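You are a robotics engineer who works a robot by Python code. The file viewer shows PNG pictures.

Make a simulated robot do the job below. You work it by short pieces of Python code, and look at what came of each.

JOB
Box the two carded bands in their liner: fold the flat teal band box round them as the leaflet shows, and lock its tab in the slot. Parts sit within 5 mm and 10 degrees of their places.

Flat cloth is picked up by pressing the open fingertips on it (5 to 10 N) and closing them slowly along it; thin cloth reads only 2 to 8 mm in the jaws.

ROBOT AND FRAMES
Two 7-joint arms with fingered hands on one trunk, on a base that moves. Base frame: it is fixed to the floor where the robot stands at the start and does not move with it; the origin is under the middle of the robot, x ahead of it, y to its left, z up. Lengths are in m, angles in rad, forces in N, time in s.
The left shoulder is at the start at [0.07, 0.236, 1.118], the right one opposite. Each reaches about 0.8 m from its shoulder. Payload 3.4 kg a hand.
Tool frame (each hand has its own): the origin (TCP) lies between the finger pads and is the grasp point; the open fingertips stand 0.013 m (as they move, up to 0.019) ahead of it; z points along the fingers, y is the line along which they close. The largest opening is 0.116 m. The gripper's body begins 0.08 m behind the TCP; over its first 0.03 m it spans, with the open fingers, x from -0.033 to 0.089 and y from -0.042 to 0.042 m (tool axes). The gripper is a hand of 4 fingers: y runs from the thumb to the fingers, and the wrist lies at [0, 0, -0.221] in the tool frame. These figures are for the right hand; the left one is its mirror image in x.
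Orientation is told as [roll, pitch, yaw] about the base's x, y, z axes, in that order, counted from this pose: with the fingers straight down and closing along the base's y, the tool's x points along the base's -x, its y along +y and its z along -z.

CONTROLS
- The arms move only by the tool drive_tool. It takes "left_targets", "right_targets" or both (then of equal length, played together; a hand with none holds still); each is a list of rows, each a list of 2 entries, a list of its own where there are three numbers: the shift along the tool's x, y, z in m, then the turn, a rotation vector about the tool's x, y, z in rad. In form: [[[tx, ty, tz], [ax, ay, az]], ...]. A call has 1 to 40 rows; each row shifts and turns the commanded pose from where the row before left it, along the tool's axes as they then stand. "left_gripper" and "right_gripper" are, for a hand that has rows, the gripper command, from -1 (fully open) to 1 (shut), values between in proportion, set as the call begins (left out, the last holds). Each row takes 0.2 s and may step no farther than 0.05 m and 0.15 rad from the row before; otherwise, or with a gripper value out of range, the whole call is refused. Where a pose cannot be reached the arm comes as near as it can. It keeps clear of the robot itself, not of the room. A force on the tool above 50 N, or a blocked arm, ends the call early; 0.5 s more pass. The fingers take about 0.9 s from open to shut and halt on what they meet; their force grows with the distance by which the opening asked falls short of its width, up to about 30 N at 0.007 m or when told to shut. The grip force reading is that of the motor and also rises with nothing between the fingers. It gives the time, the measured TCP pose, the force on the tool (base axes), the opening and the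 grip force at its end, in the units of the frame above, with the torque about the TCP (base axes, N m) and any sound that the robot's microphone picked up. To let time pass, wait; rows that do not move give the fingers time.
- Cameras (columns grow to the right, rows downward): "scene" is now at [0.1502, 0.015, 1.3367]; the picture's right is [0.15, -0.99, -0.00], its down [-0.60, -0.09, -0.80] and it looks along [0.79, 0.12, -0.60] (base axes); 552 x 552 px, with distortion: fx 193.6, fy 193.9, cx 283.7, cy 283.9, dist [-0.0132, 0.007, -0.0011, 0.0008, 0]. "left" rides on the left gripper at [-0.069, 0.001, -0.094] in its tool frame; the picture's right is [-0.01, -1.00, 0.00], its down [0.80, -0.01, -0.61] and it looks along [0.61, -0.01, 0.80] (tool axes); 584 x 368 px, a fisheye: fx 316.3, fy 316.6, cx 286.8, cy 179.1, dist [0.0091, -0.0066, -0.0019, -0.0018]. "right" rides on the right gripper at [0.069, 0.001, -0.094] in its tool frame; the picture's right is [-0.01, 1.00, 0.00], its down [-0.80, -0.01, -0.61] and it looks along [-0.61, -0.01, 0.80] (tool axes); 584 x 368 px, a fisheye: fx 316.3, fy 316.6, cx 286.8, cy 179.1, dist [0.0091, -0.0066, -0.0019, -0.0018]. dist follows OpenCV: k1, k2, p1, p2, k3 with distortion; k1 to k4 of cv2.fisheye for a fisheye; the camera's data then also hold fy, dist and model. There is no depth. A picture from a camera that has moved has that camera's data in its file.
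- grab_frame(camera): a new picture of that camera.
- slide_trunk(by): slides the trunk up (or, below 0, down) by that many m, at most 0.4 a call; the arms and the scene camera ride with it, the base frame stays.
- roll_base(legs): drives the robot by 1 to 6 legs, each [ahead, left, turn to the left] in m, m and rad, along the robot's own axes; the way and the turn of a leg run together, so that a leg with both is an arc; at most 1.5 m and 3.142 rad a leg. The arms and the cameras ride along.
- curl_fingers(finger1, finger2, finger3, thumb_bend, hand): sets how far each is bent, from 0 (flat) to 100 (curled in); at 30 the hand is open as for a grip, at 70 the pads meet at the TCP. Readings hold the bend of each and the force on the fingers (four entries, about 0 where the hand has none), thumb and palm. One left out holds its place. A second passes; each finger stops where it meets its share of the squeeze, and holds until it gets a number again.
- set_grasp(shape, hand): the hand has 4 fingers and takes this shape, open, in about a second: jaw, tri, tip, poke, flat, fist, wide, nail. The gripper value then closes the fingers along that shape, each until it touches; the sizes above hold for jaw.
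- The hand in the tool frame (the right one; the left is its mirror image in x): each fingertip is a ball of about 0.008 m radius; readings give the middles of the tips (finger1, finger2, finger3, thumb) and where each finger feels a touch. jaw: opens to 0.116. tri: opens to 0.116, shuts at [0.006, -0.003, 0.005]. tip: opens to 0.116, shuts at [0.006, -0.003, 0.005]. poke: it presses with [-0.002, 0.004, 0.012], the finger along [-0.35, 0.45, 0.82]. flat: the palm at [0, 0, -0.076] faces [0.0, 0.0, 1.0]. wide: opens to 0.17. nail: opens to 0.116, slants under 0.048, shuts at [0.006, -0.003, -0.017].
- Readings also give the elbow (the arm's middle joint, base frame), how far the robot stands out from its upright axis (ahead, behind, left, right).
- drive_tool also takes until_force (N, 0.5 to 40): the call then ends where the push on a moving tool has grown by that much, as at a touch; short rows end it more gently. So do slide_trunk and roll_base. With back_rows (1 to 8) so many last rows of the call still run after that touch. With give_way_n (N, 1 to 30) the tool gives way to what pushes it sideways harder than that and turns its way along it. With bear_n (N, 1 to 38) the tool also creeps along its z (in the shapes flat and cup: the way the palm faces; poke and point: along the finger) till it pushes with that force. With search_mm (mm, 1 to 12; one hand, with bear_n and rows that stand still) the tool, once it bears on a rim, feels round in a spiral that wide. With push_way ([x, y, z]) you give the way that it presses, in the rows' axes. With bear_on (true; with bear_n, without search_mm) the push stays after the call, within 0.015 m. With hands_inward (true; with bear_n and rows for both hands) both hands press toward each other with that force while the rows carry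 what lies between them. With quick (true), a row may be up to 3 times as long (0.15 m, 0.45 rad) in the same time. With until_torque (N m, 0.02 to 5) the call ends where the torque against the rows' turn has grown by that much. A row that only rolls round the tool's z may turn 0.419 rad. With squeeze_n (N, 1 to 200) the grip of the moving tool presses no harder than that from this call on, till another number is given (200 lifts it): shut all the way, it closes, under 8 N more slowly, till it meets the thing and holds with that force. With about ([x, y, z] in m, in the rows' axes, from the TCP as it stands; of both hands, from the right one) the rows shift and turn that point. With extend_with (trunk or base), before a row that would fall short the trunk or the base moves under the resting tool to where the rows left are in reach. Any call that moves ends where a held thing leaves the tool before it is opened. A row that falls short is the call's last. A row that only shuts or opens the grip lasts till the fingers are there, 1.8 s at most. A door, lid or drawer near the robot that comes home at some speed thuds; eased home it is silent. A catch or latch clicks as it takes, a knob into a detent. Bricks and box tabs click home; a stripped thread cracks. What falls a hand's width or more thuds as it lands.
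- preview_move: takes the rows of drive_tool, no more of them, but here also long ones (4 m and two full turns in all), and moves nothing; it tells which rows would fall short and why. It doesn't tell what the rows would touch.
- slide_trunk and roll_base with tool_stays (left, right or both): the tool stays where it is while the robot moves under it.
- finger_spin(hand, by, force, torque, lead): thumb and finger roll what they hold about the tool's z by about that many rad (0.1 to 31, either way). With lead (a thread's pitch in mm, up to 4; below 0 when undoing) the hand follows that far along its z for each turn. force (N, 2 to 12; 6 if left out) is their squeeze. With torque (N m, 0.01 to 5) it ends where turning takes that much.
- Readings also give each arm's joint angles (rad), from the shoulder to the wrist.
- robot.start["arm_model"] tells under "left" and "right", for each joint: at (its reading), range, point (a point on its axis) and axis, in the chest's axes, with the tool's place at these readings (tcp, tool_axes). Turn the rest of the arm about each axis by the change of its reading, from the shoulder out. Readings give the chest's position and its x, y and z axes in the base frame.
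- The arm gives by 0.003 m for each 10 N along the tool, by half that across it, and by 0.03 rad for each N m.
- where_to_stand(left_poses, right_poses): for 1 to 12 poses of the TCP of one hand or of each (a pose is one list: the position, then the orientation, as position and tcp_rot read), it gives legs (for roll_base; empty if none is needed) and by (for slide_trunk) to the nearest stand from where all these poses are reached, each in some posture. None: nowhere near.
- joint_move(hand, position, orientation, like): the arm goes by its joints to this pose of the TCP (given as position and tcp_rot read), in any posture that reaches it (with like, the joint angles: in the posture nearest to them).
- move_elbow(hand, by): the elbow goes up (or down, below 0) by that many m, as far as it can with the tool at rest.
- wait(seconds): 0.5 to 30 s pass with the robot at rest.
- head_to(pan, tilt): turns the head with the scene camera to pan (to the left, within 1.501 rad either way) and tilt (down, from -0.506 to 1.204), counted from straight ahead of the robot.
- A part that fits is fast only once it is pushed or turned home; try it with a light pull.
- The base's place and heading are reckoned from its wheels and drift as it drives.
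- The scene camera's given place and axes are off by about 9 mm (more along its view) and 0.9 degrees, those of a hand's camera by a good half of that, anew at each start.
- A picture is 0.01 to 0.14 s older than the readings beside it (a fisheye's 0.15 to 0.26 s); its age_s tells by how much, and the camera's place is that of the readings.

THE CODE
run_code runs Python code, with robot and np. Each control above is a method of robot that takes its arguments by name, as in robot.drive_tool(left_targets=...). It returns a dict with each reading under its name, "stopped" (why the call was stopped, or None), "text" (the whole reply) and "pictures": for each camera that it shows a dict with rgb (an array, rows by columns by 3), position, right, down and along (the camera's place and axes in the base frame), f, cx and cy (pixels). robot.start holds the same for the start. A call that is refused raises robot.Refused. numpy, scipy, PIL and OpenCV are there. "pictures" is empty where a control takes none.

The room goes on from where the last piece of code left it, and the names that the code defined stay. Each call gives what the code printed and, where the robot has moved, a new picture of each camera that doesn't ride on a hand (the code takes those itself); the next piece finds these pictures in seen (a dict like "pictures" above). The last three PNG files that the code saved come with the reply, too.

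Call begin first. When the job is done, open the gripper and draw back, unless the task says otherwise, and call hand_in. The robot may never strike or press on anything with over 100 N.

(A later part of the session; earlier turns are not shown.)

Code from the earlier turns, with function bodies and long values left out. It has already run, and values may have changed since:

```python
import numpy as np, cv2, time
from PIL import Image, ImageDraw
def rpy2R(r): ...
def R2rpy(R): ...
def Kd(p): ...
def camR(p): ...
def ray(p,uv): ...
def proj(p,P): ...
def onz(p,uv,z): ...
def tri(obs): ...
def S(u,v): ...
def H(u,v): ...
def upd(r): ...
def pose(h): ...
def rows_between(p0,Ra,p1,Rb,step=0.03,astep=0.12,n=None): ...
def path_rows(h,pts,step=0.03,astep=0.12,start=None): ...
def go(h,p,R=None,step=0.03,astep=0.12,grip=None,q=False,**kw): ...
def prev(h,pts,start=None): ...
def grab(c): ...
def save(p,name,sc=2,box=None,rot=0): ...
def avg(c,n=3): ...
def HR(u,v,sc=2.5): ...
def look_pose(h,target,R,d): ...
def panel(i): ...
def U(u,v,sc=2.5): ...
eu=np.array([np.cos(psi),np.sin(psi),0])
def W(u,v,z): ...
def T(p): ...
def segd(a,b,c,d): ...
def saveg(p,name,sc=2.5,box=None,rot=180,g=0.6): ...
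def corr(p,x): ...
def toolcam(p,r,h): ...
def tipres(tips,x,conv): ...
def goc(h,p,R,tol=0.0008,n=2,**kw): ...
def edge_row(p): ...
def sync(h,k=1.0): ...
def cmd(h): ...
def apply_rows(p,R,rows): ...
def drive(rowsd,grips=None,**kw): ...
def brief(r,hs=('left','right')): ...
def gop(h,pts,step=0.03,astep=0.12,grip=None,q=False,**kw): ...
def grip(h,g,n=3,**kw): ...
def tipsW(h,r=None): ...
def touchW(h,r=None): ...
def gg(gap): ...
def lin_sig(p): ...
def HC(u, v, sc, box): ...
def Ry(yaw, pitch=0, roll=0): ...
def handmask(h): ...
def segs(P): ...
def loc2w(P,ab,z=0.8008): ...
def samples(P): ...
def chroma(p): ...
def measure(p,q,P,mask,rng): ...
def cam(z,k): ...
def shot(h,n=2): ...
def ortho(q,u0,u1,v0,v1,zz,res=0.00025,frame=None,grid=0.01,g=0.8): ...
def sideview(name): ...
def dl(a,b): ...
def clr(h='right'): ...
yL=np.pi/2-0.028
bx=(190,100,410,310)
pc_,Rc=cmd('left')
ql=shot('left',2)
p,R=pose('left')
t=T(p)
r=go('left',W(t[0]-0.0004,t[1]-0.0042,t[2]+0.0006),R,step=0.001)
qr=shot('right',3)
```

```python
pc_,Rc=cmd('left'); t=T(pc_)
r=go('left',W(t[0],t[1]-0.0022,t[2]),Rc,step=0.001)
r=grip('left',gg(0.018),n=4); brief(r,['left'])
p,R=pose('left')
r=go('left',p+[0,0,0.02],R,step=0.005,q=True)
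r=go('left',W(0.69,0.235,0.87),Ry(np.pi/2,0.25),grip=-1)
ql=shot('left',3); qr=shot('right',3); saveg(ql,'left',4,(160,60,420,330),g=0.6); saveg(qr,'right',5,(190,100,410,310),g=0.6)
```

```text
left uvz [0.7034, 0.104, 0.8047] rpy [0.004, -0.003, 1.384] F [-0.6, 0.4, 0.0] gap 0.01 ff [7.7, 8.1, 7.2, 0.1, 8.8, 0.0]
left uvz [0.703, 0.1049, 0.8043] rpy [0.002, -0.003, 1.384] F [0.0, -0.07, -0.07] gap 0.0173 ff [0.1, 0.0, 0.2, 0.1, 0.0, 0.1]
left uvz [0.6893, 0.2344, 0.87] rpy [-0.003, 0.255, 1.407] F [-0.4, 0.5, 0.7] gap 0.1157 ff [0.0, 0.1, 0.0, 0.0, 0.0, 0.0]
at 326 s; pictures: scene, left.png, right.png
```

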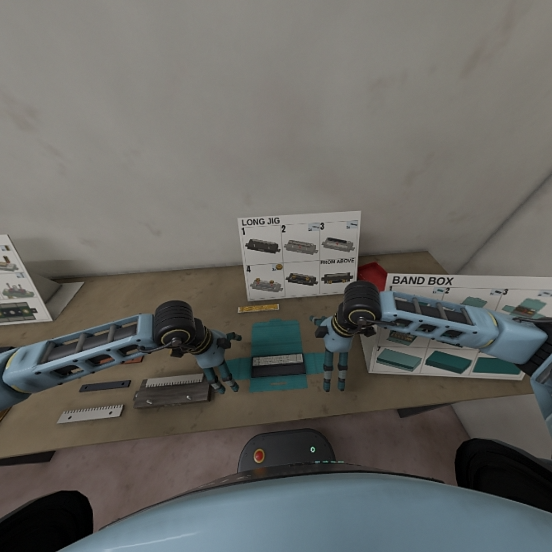

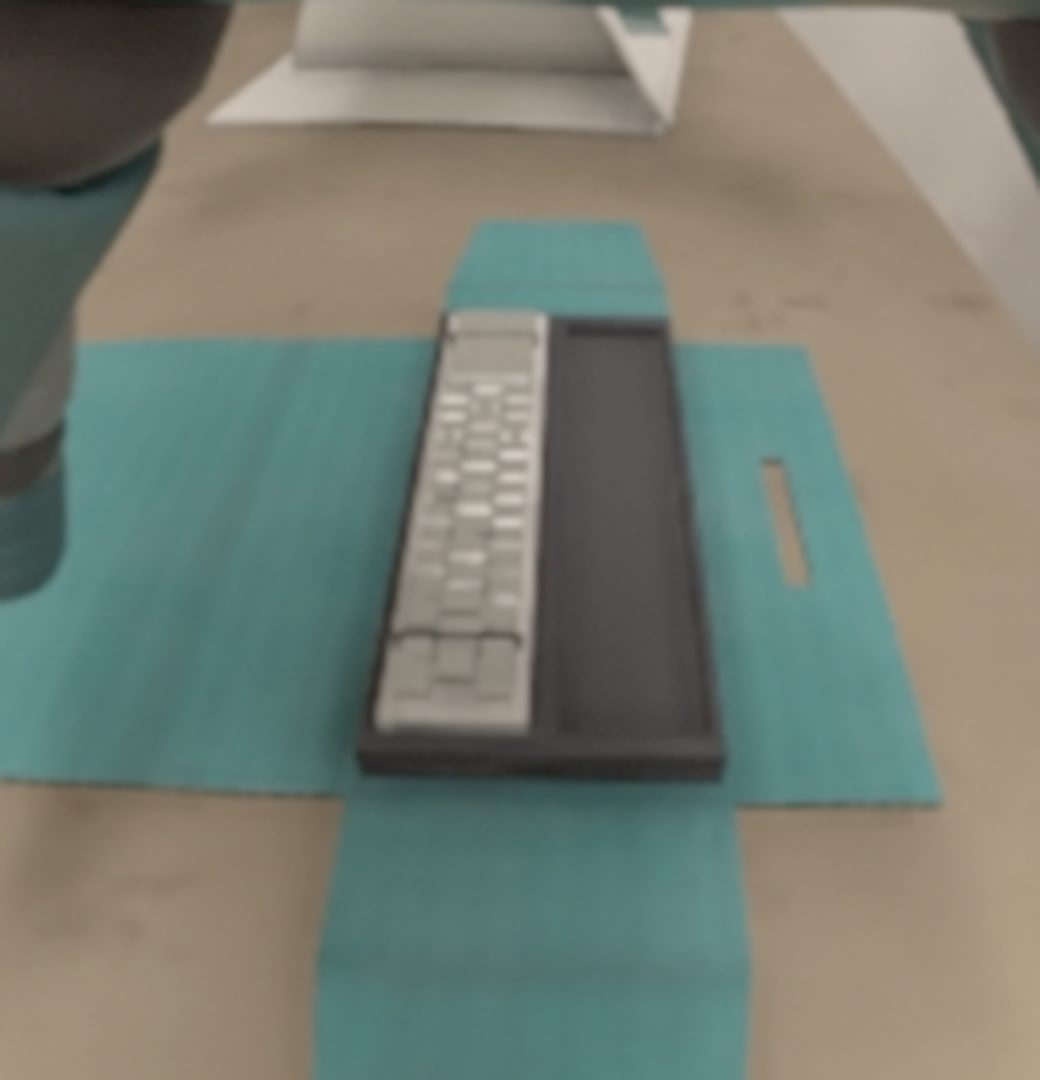

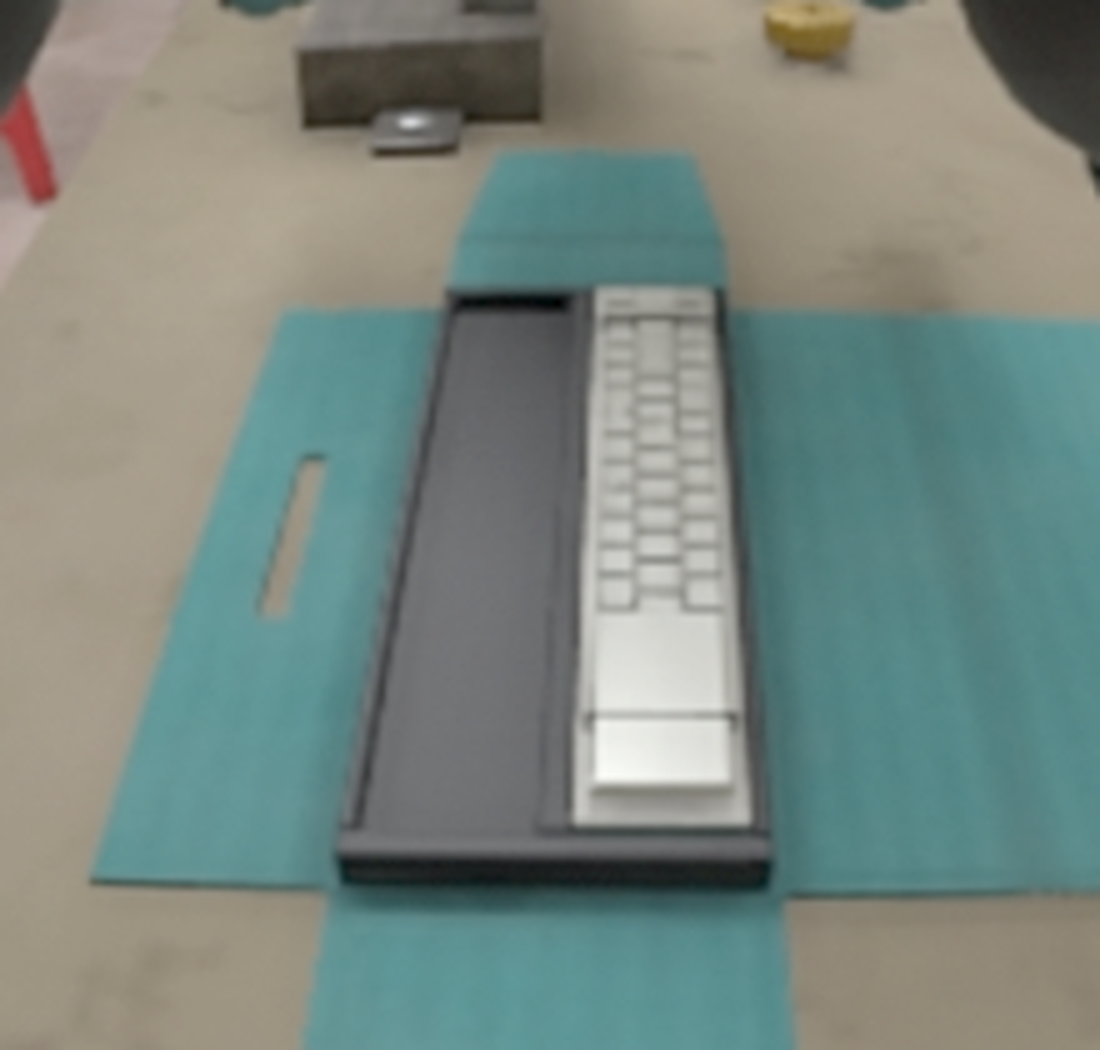

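```python
r=upd(robot.set_grasp(shape='jaw',hand='left'))
pts=[(W(0.74,0.22,0.89),Ry(2.3)),(W(0.87,0.165,0.85),Ry(np.pi))]
print(prev('left',pts))
r=gop('left',pts,astep=0.14,grip=gg(0.10))
q1=shot('left',3); saveg(q1,'left',g=0.9)
ortho(q1,0.83,0.96,0.06,0.26,0.8065,res=0.00015).save('o1.png')
```

```text
every row is in reach
left fingertips at the last pose, as now bent (base frame): [[0.858, -0.038, 0.843], [0.896, -0.044, 0.843], [0.917, 0.087, 0.844], [0.88, 0.092, 0.845]]
left uvz [0.8711, 0.1677, 0.8505] rpy [-0.004, 0.0, 2.98] F [0.5, -1.2, 0.1] gap 0.0998 ff [0.0, 0.0, 0.0, 0.0, 0.0, 0.0]
at 331 s; pictures: scene, left.png, o1.png
```

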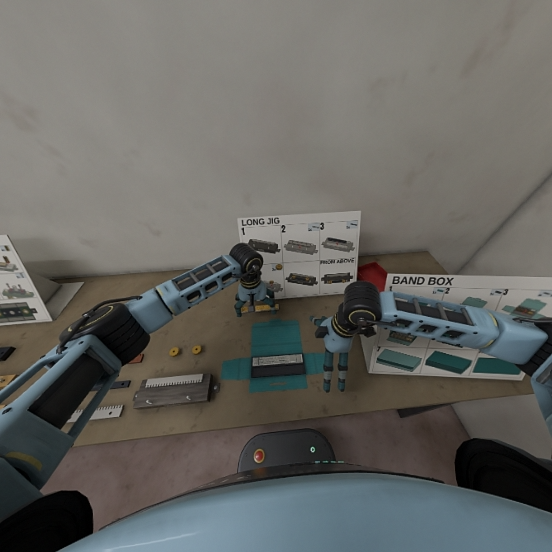

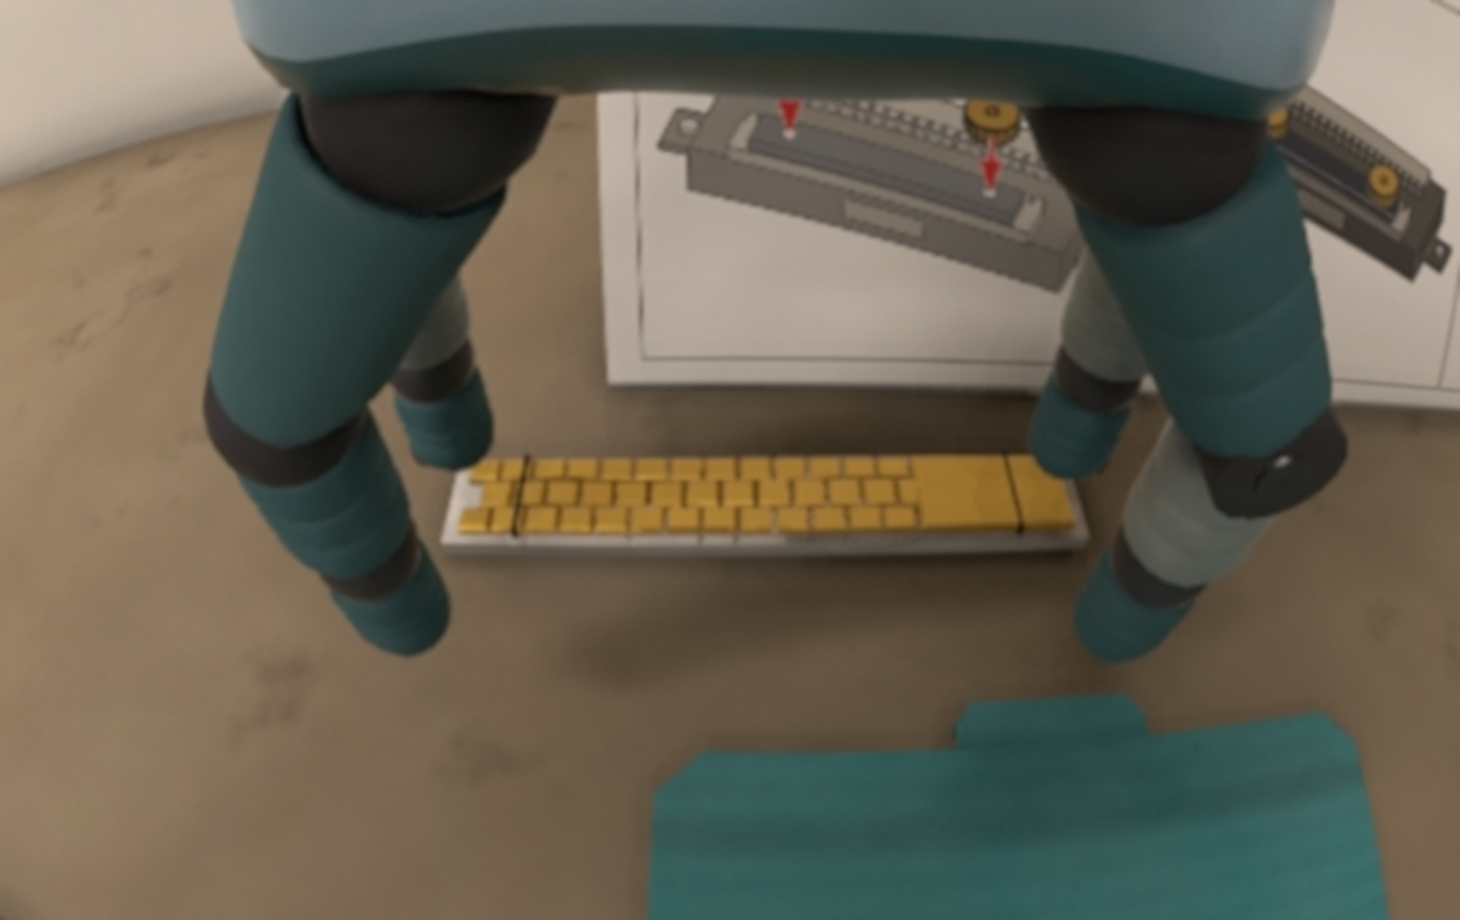

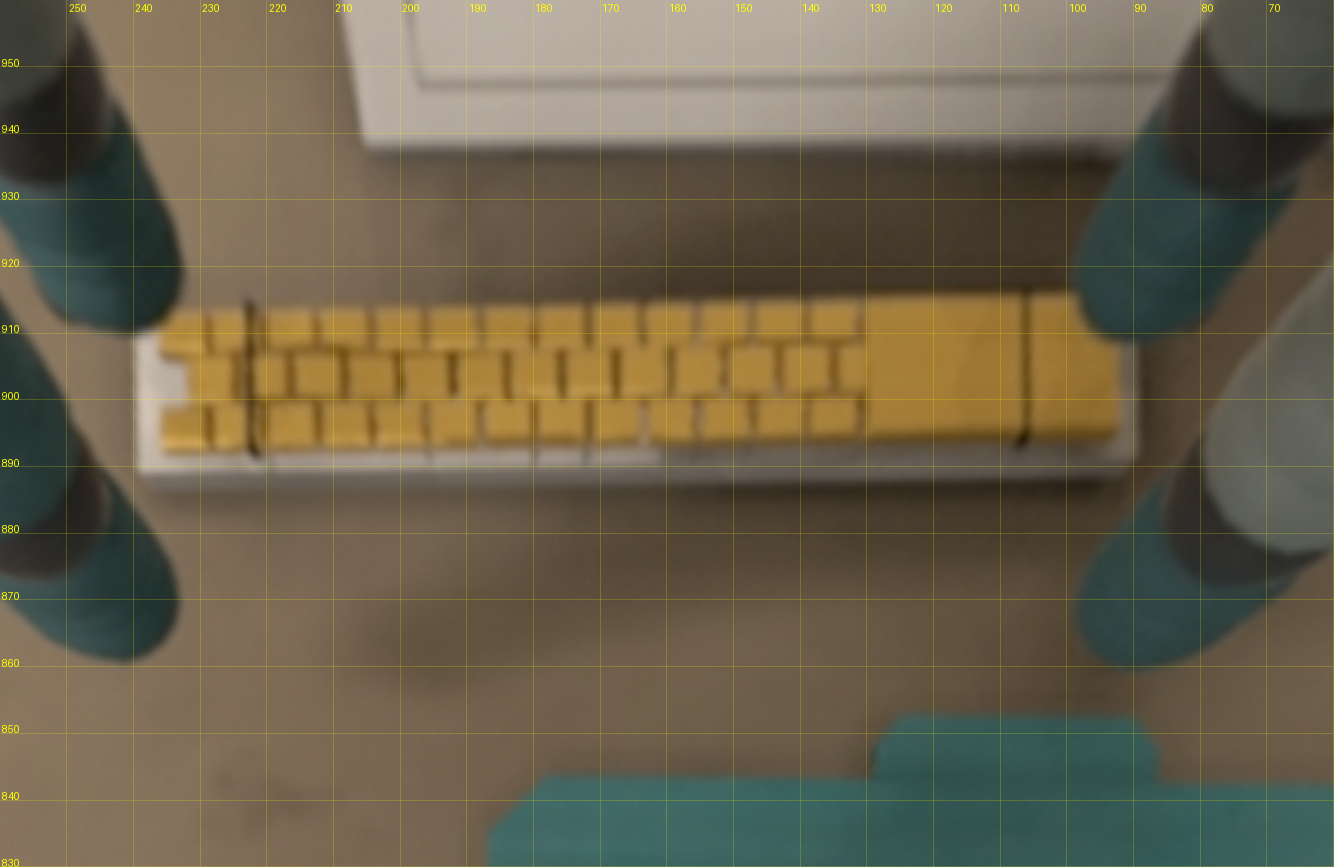

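```python
Rq=Ry(np.pi+0.012)
r=go('left',W(0.884,0.165,0.83),Rq,step=0.01,grip=gg(0.108))
r=go('left',W(0.884,0.165,0.816),Rq,step=0.001,until_force=2.0); print(touchW('left'))
p,R=pose('left')
rows=path_rows('left',[(p-0.028*eu,R)],0.002,start=(p,R))
r=drive({'left':[[[0,0,0],[0,0,0]]]*2+rows},bear_n=3); brief(r,['left']); print(touchW('left'))
p,R=pose('left')
r=go('left',p+[0,0,0.03],R,step=0.01,q=True)
q1=shot('left',3); ortho(q1,0.83,0.96,0.06,0.26,0.8055,res=0.00015).save('o1.png')
```

```text
left uvz [0.8838, 0.165, 0.8284] rpy [-0.003, 0.0, 2.99] F [0.3, -0.1, 0.0] gap 0.1083 ff [0.0, 0.1, 0.0, 0.0, 0.1, 0.1]
STOPPED: stopped in row 12 (left hand): the force on the tool changed by as much as was asked; the 
left uvz [0.8847, 0.1644, 0.8206] rpy [-0.005, 0.001, 2.995] F [-0.3, -0.3, 1.4] gap 0.1083 ff [0.0, 1.0, 0.4, 0.1, 0.1, 0.0]
[None, [0.9046, 0.1014, 0.8093], [0.9029, 0.2268, 0.8083], None]
left uvz [0.8568, 0.1629, 0.8206] rpy [-0.003, 0.002, 2.995] F [0.1, -0.4, 1.9] gap 0.108 ff [0.0, 1.7, 0.9, 0.0, 0.0, 0.0]
[None, [0.8765, 0.1022, 0.8096], [0.8752, 0.2253, 0.809], None]
at 340 s; pictures: scene, o1.png
```

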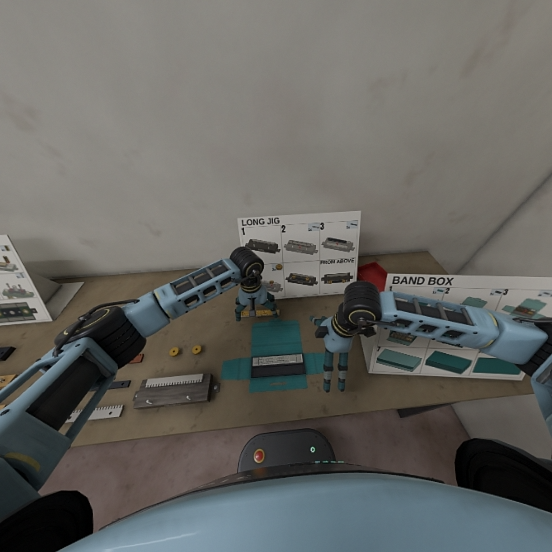

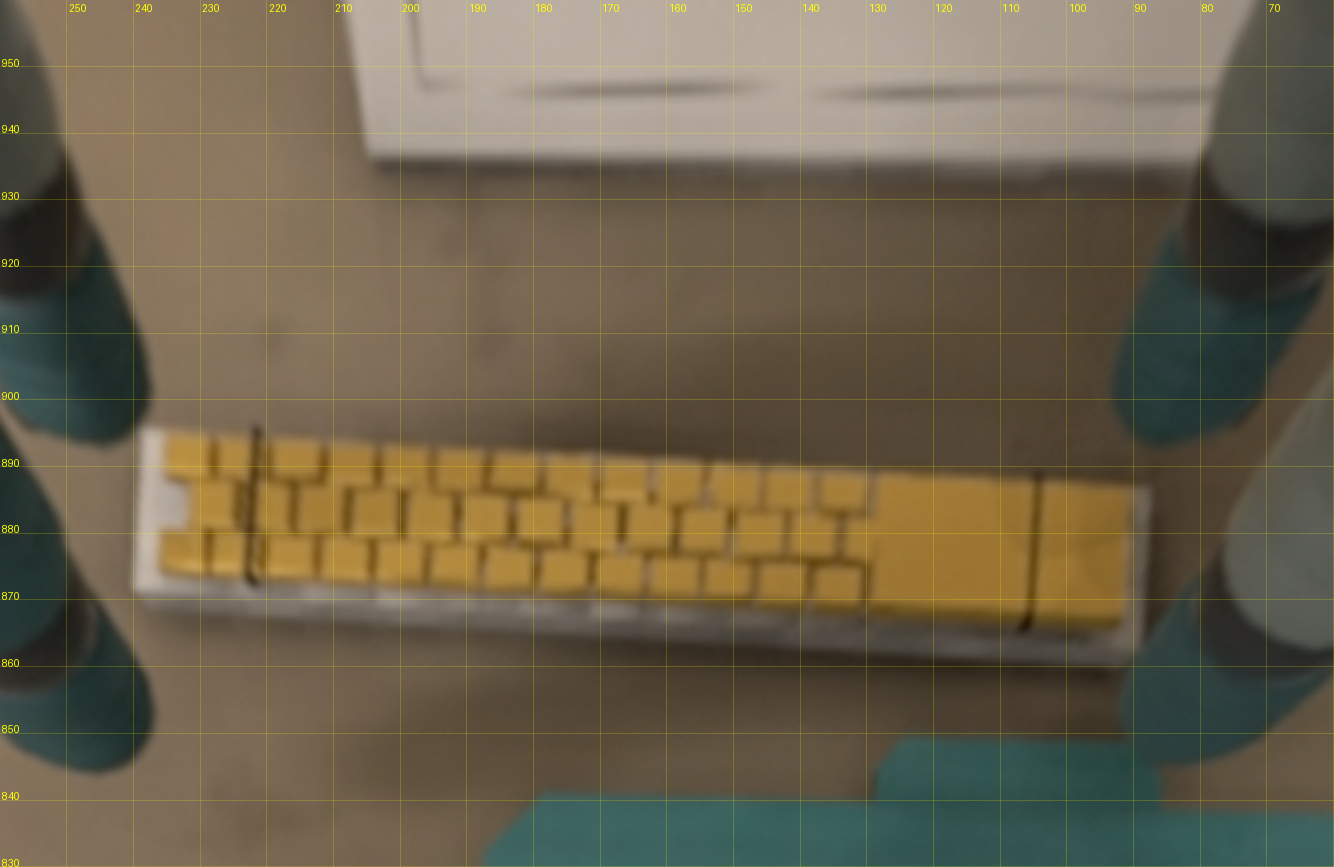

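```python
yG=np.pi/2-0.06
r=gop('left',[(W(0.82,0.18,0.87),Ry(np.pi)),(W(0.82,0.19,0.87),Ry(yG))],astep=0.14,q=True)
r=upd(robot.set_grasp(shape='nail',hand='left')); r=grip('left',gg(0.024),n=5,squeeze_n=10)
r=go('left',W(0.8785,0.164,0.825),Ry(yG),step=0.015)
q1=shot('left',3); saveg(q1,'left',g=0.9); ortho(q1,0.83,0.96,0.06,0.26,0.8085,res=0.00015).save('o1.png')
```

```text
left uvz [0.8784, 0.1642, 0.8254] rpy [0.002, 0.002, 1.347] F [-0.6, 0.5, 0.6] gap 0.024 ff [0.1, 0.1, 0.0, 0.0, 0.1, 0.0]
at 349 s; pictures: scene, left.png, o1.png
```

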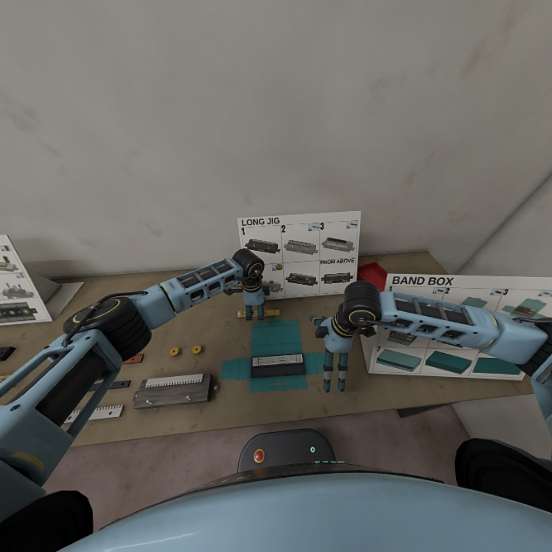

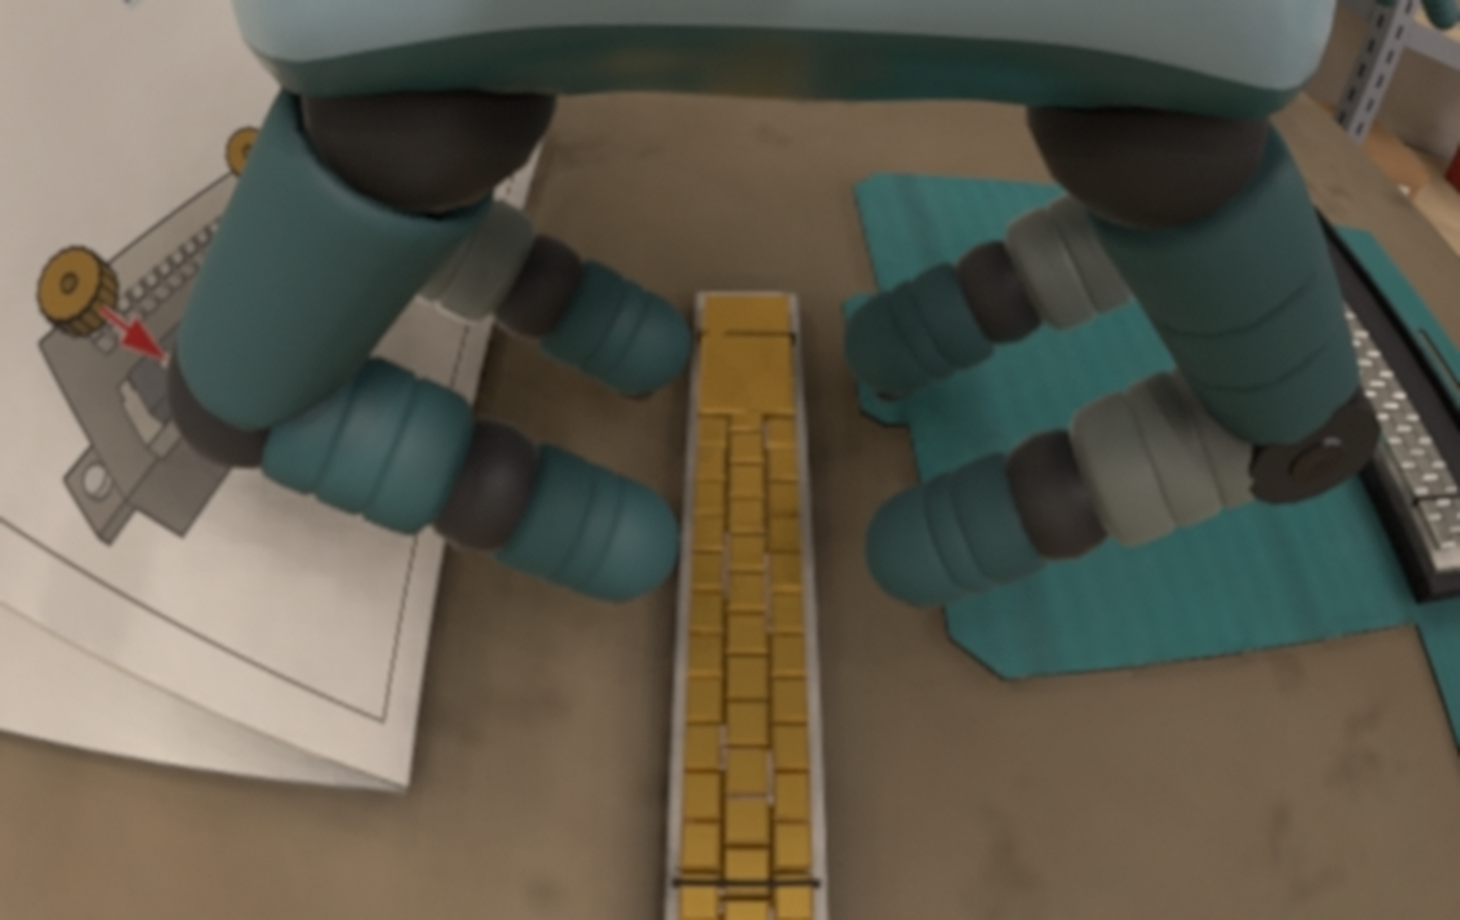

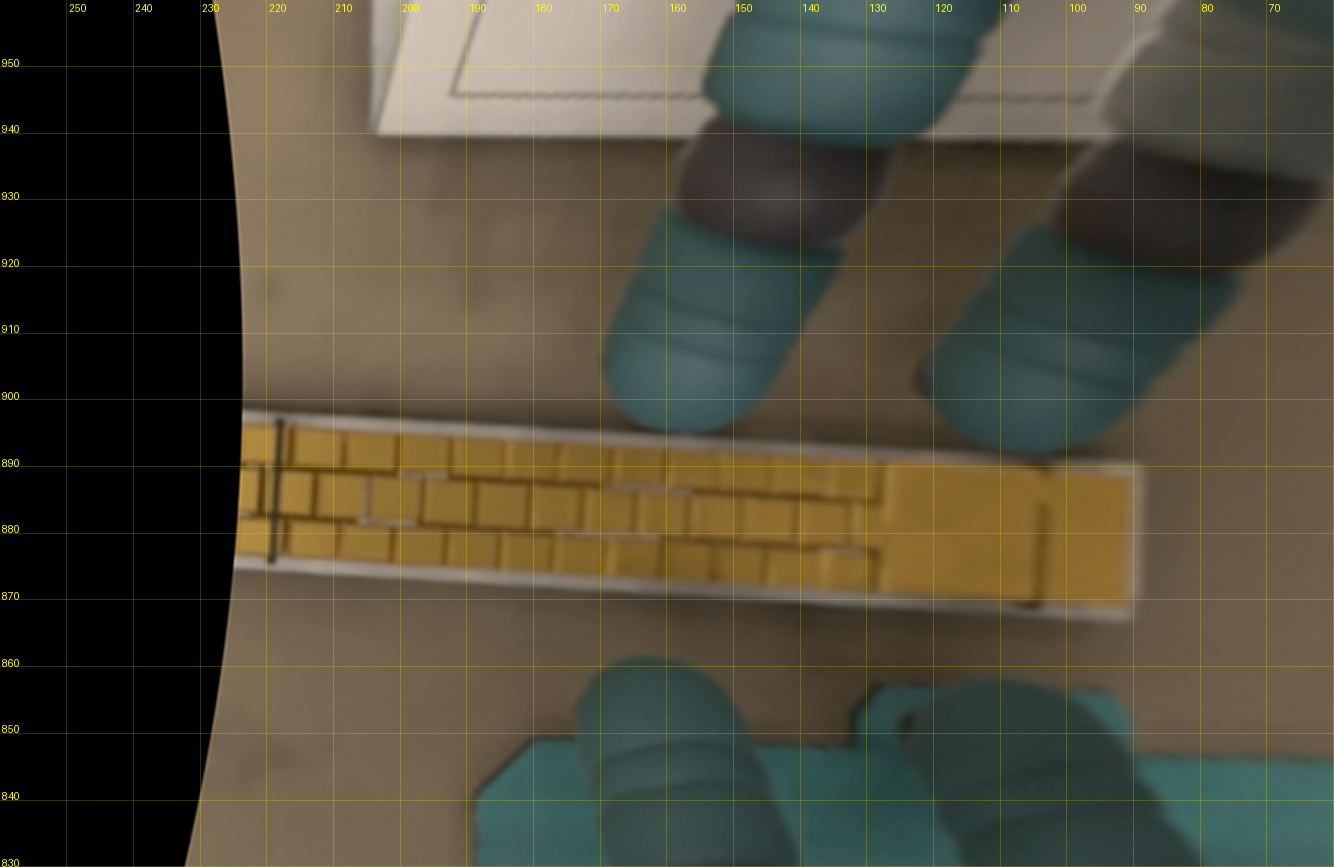

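```python
r=gop('left',[(W(0.8828,0.1635,0.81),Ry(yG)),(W(0.8828,0.1635,0.7973),Ry(yG))],step=0.003,until_force=3); print(tipsW('left').round(4),touchW('left'))
r=grip('left',1,n=5,squeeze_n=10); brief(r,['left']); print(r['left_fingertips'],r.get('left_touch')); print(touchW('left'))
q2=shot('left',2)
r=drive({'left':[[[0,0,-0.002],[0,0,0]]]*3+[[[0,0,0],[0,0,0]]]*3}); brief(r,['left']); print(r.get('left_touch'))
q3=shot('left',2)
Image.fromarray(np.hstack([q['rgb'][::-1,::-1][60:368,240:380] for q in (q2,q3)])).resize((840,924),Image.LANCZOS).save('m.png')
```

```text
left uvz [0.8829, 0.1628, 0.7982] rpy [0.0, 0.002, 1.347] F [0.2, 0.8, 0.4] gap 0.024 ff [0.0, 0.0, 0.0, 0.0, 0.1, 0.0]
[[0.8642 0.1827 0.8156]
 [0.8617 0.145  0.8156]
 [0.9018 0.1426 0.8154]
 [0.904  0.181  0.816 ]] []
left uvz [0.8835, 0.1647, 0.7984] rpy [0.0, 0.002, 1.349] F [-0.23, 0.18, 1.89] gap 0.0104 ff [6.9, 8.4, 6.8, 0.1, 7.8, 0.0]
[[-0.0187, 0.0134, -0.0179], [0.0192, 0.0133, -0.0177], [0.0187, -0.0123, -0.018], [-0.0192, -0.0117, -0.0181]] [[-0.0224, 0.0105, -0.0101], [0.016, 0.0109, -0.0107], [0.021, -0.0093, -0.0101], [-0.0173, -0.0087, -0.0106]]
[[0.8744, 0.1877, 0.8085], [0.8716, 0.1494, 0.8091], [0.8914, 0.1431, 0.8085], [0.8932, 0.1814, 0.809]]
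left uvz [0.8825, 0.1648, 0.804] rpy [0.0, 0.004, 1.347] F [-0.03, 0.07, -0.54] gap 0.0099 ff [6.8, 8.6, 7.7, 0.0, 7.7, 0.0]
[[-0.0212, 0.0108, -0.009], [0.0161, 0.0112, -0.0089], [0.0211, -0.0093, -0.0102], [-0.0168, -0.0086, -0.0097]]
at 355 s; pictures: scene, m.png
```

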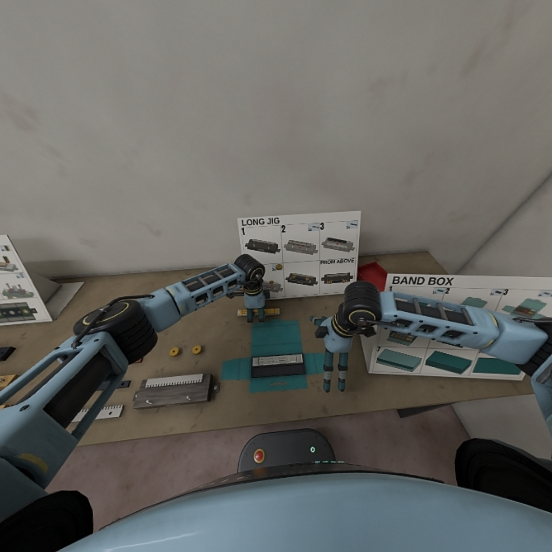

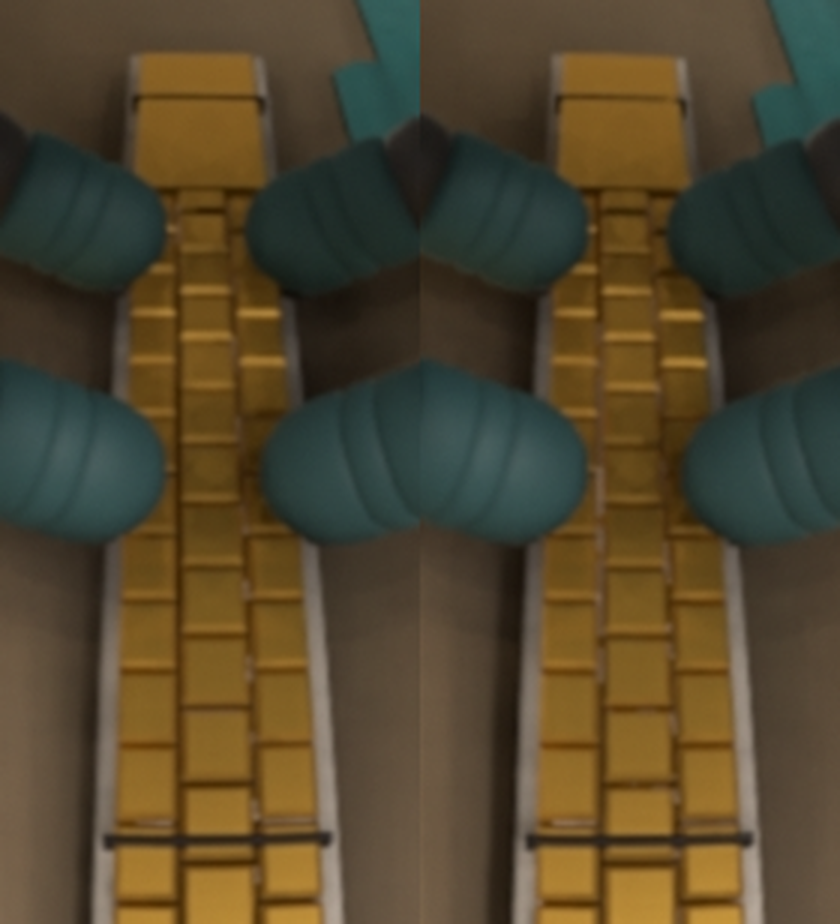

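```python
r=gop('left',[(W(0.875,0.16,0.815),Ry(yG)),(W(0.80,0.12,0.822),Ry(yL)),(W(0.674,0.106,0.822),Ry(yL)),(W(0.674,0.106,0.8105),Ry(yL))],step=0.02); print(r.get('left_touch'))
ql=shot('left',2); qr=shot('right',3); saveg(ql,'left',g=0.7); saveg(qr,'right',5,(190,100,410,310),g=0.6)
```

```text
left uvz [0.674, 0.1065, 0.8097] rpy [-0.001, -0.002, 1.385] F [0.3, 0.2, -0.7] gap 0.01 ff [7.1, 8.7, 6.8, 0.0, 8.9, 0.1]
[[-0.021, 0.0114, -0.008], [0.0156, 0.0114, -0.0087], [0.021, -0.0095, -0.0087], [-0.0182, -0.0095, -0.0098]]
at 358 s; pictures: scene, left.png, right.png
```

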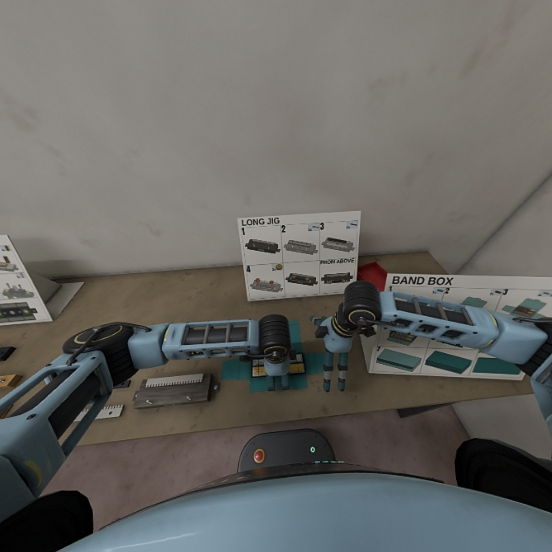

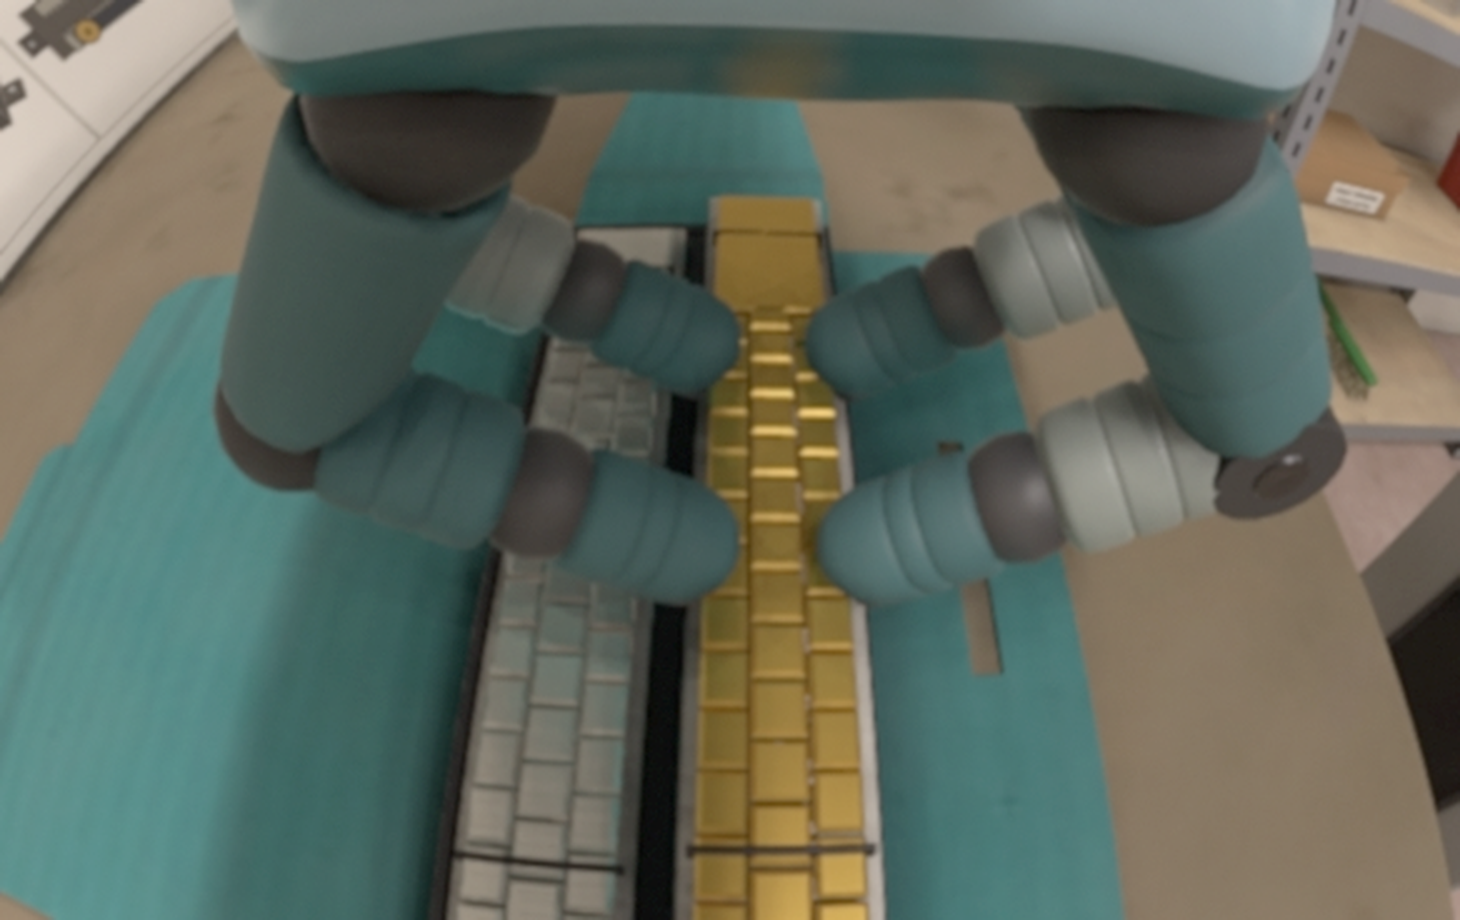

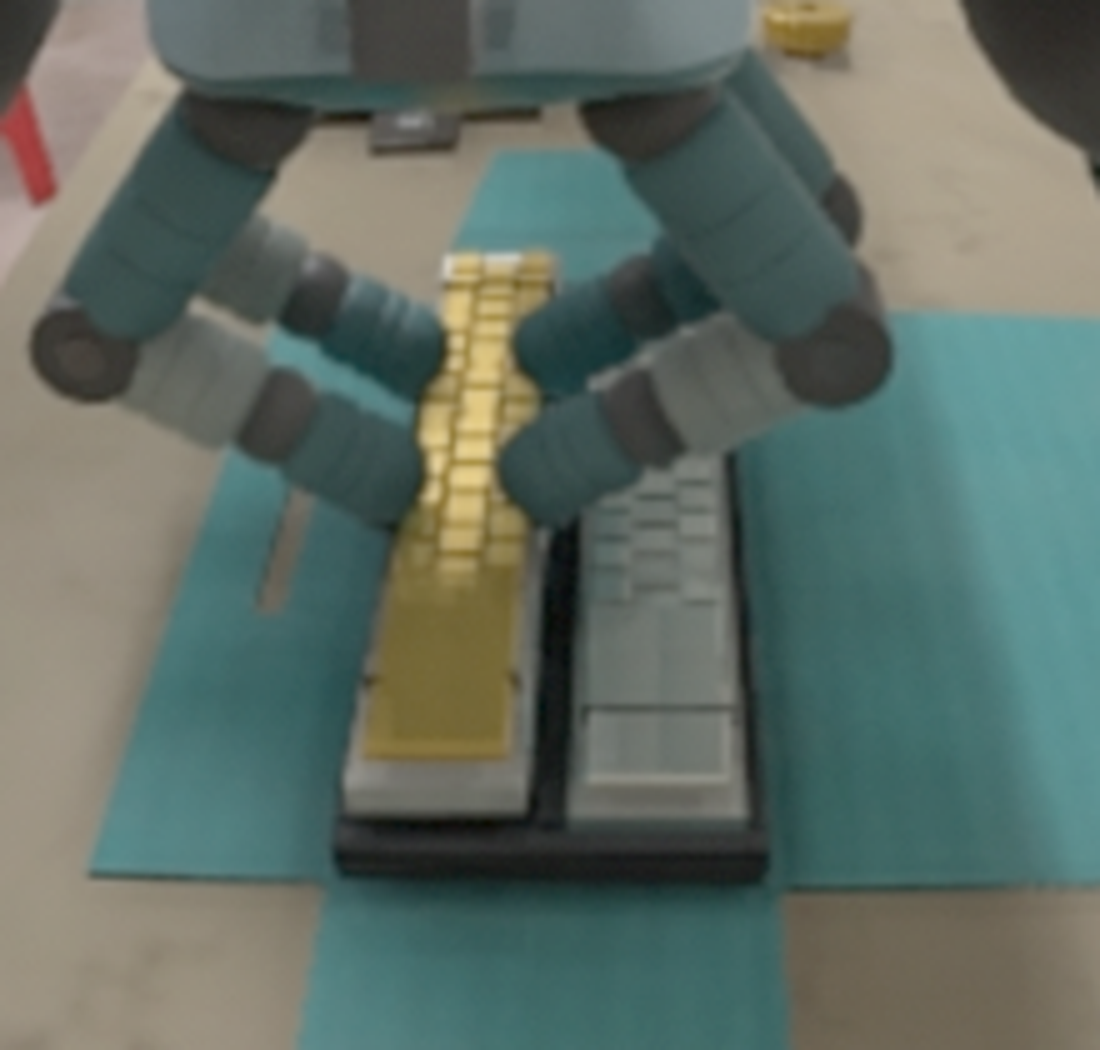

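```python
for n,a,zz in [('card bl',(343,815),0.8116),('card br',(528,817),0.8116),('lane l',(355,826),0.807),('lane r',(536,827),0.807),('silver l',(570,820),0.808),('silver r',(750,822),0.808),('liner l',(335,850),0.807),('liner r',(768,853),0.807),('card far l',(445,253),0.8166),('card far r',(559,253),0.8166)]:
    print(n,T(onz(qr,HC(*a,5,bx),zz)).round(4))
for n,a,zz in [('gold l',(674,917),0.8166),('gold r',(886,917),0.8166),('silver l',(448,917),0.808),('silver r',(634,917),0.808),('gold far l',(710,200),0.8166),('gold far r',(823,203),0.8166),('silver far r',(686,230),0.808)]:
    print('L',n,T(onz(ql,HR(*a),zz)).round(4))
```

```text
card bl [0.6593 0.0282 0.8116]
card br [0.6845 0.0278 0.8116]
lane l [0.6602 0.0303 0.807 ]
lane r [0.6854 0.0301 0.807 ]
silver l [0.6901 0.0305 0.808 ]
silver r [0.7148 0.0298 0.808 ]
liner l [0.6578 0.0259 0.807 ]
liner r [0.7169 0.0249 0.807 ]
card far l [0.662  0.1827 0.8166]
card far r [0.6861 0.1817 0.8166]
L gold l [0.6873 0.1696 0.8166]
L gold r [0.6622 0.1705 0.8166]
L silver l [0.718 0.171 0.808]
L silver r [0.693  0.1691 0.808 ]
L gold far l [0.6838 0.0297 0.8166]
L gold far r [0.659  0.0307 0.8166]
L silver far r [0.6894 0.0291 0.808 ]
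at 358 s; pictures: none, as the robot has not moved
```

```python
p,R=pose('left'); t=T(p); pc_,Rc=cmd('left'); tc=T(pc_)
r=go('left',W(tc[0]+0.0009,tc[1]+0.0027,tc[2]),Rc,step=0.001)
r=grip('left',1,n=2); brief(r,['left'])
qr=shot('right',2); saveg(qr,'right2',8,(270,120,390,200),g=0.6)
pc_,Rc=cmd('left'); tc=T(pc_)
r=go('left',W(tc[0],tc[1],0.799),Rc,step=0.001,until_force=2.5); print(r.get('left_touch'))
ql=shot('left',2); qr=shot('right',3); saveg(ql,'left',g=0.7); saveg(qr,'right',5,(190,100,410,310),g=0.6)
```

```text
left uvz [0.6751, 0.1088, 0.8104] rpy [0.002, -0.001, 1.385] F [0.5, 0.4, -0.8] gap 0.0096 ff [6.3, 8.6, 6.5, 0.0, 8.3, 0.0]
left uvz [0.6751, 0.1092, 0.8105] rpy [0.001, -0.003, 1.385] F [-0.11, -0.4, -0.88] gap 0.0096 ff [6.3, 8.7, 6.4, 0.1, 8.3, 0.0]
STOPPED: stopped in row 11 (left hand): the force on the tool changed by as much as was asked; the 
left uvz [0.6743, 0.109, 0.8046] rpy [0.002, 0.002, 1.385] F [-0.3, -0.9, -1.2] gap 0.0098 ff [6.6, 9.3, 8.7, 0.1, 7.7, 0.1]
[[-0.0203, 0.0108, -0.0094], [0.0176, 0.0111, -0.0094], [0.02, -0.009, -0.0095], [-0.018, -0.0089, -0.0089]]
at 363 s; pictures: scene, right2.png, left.png, right.png
```

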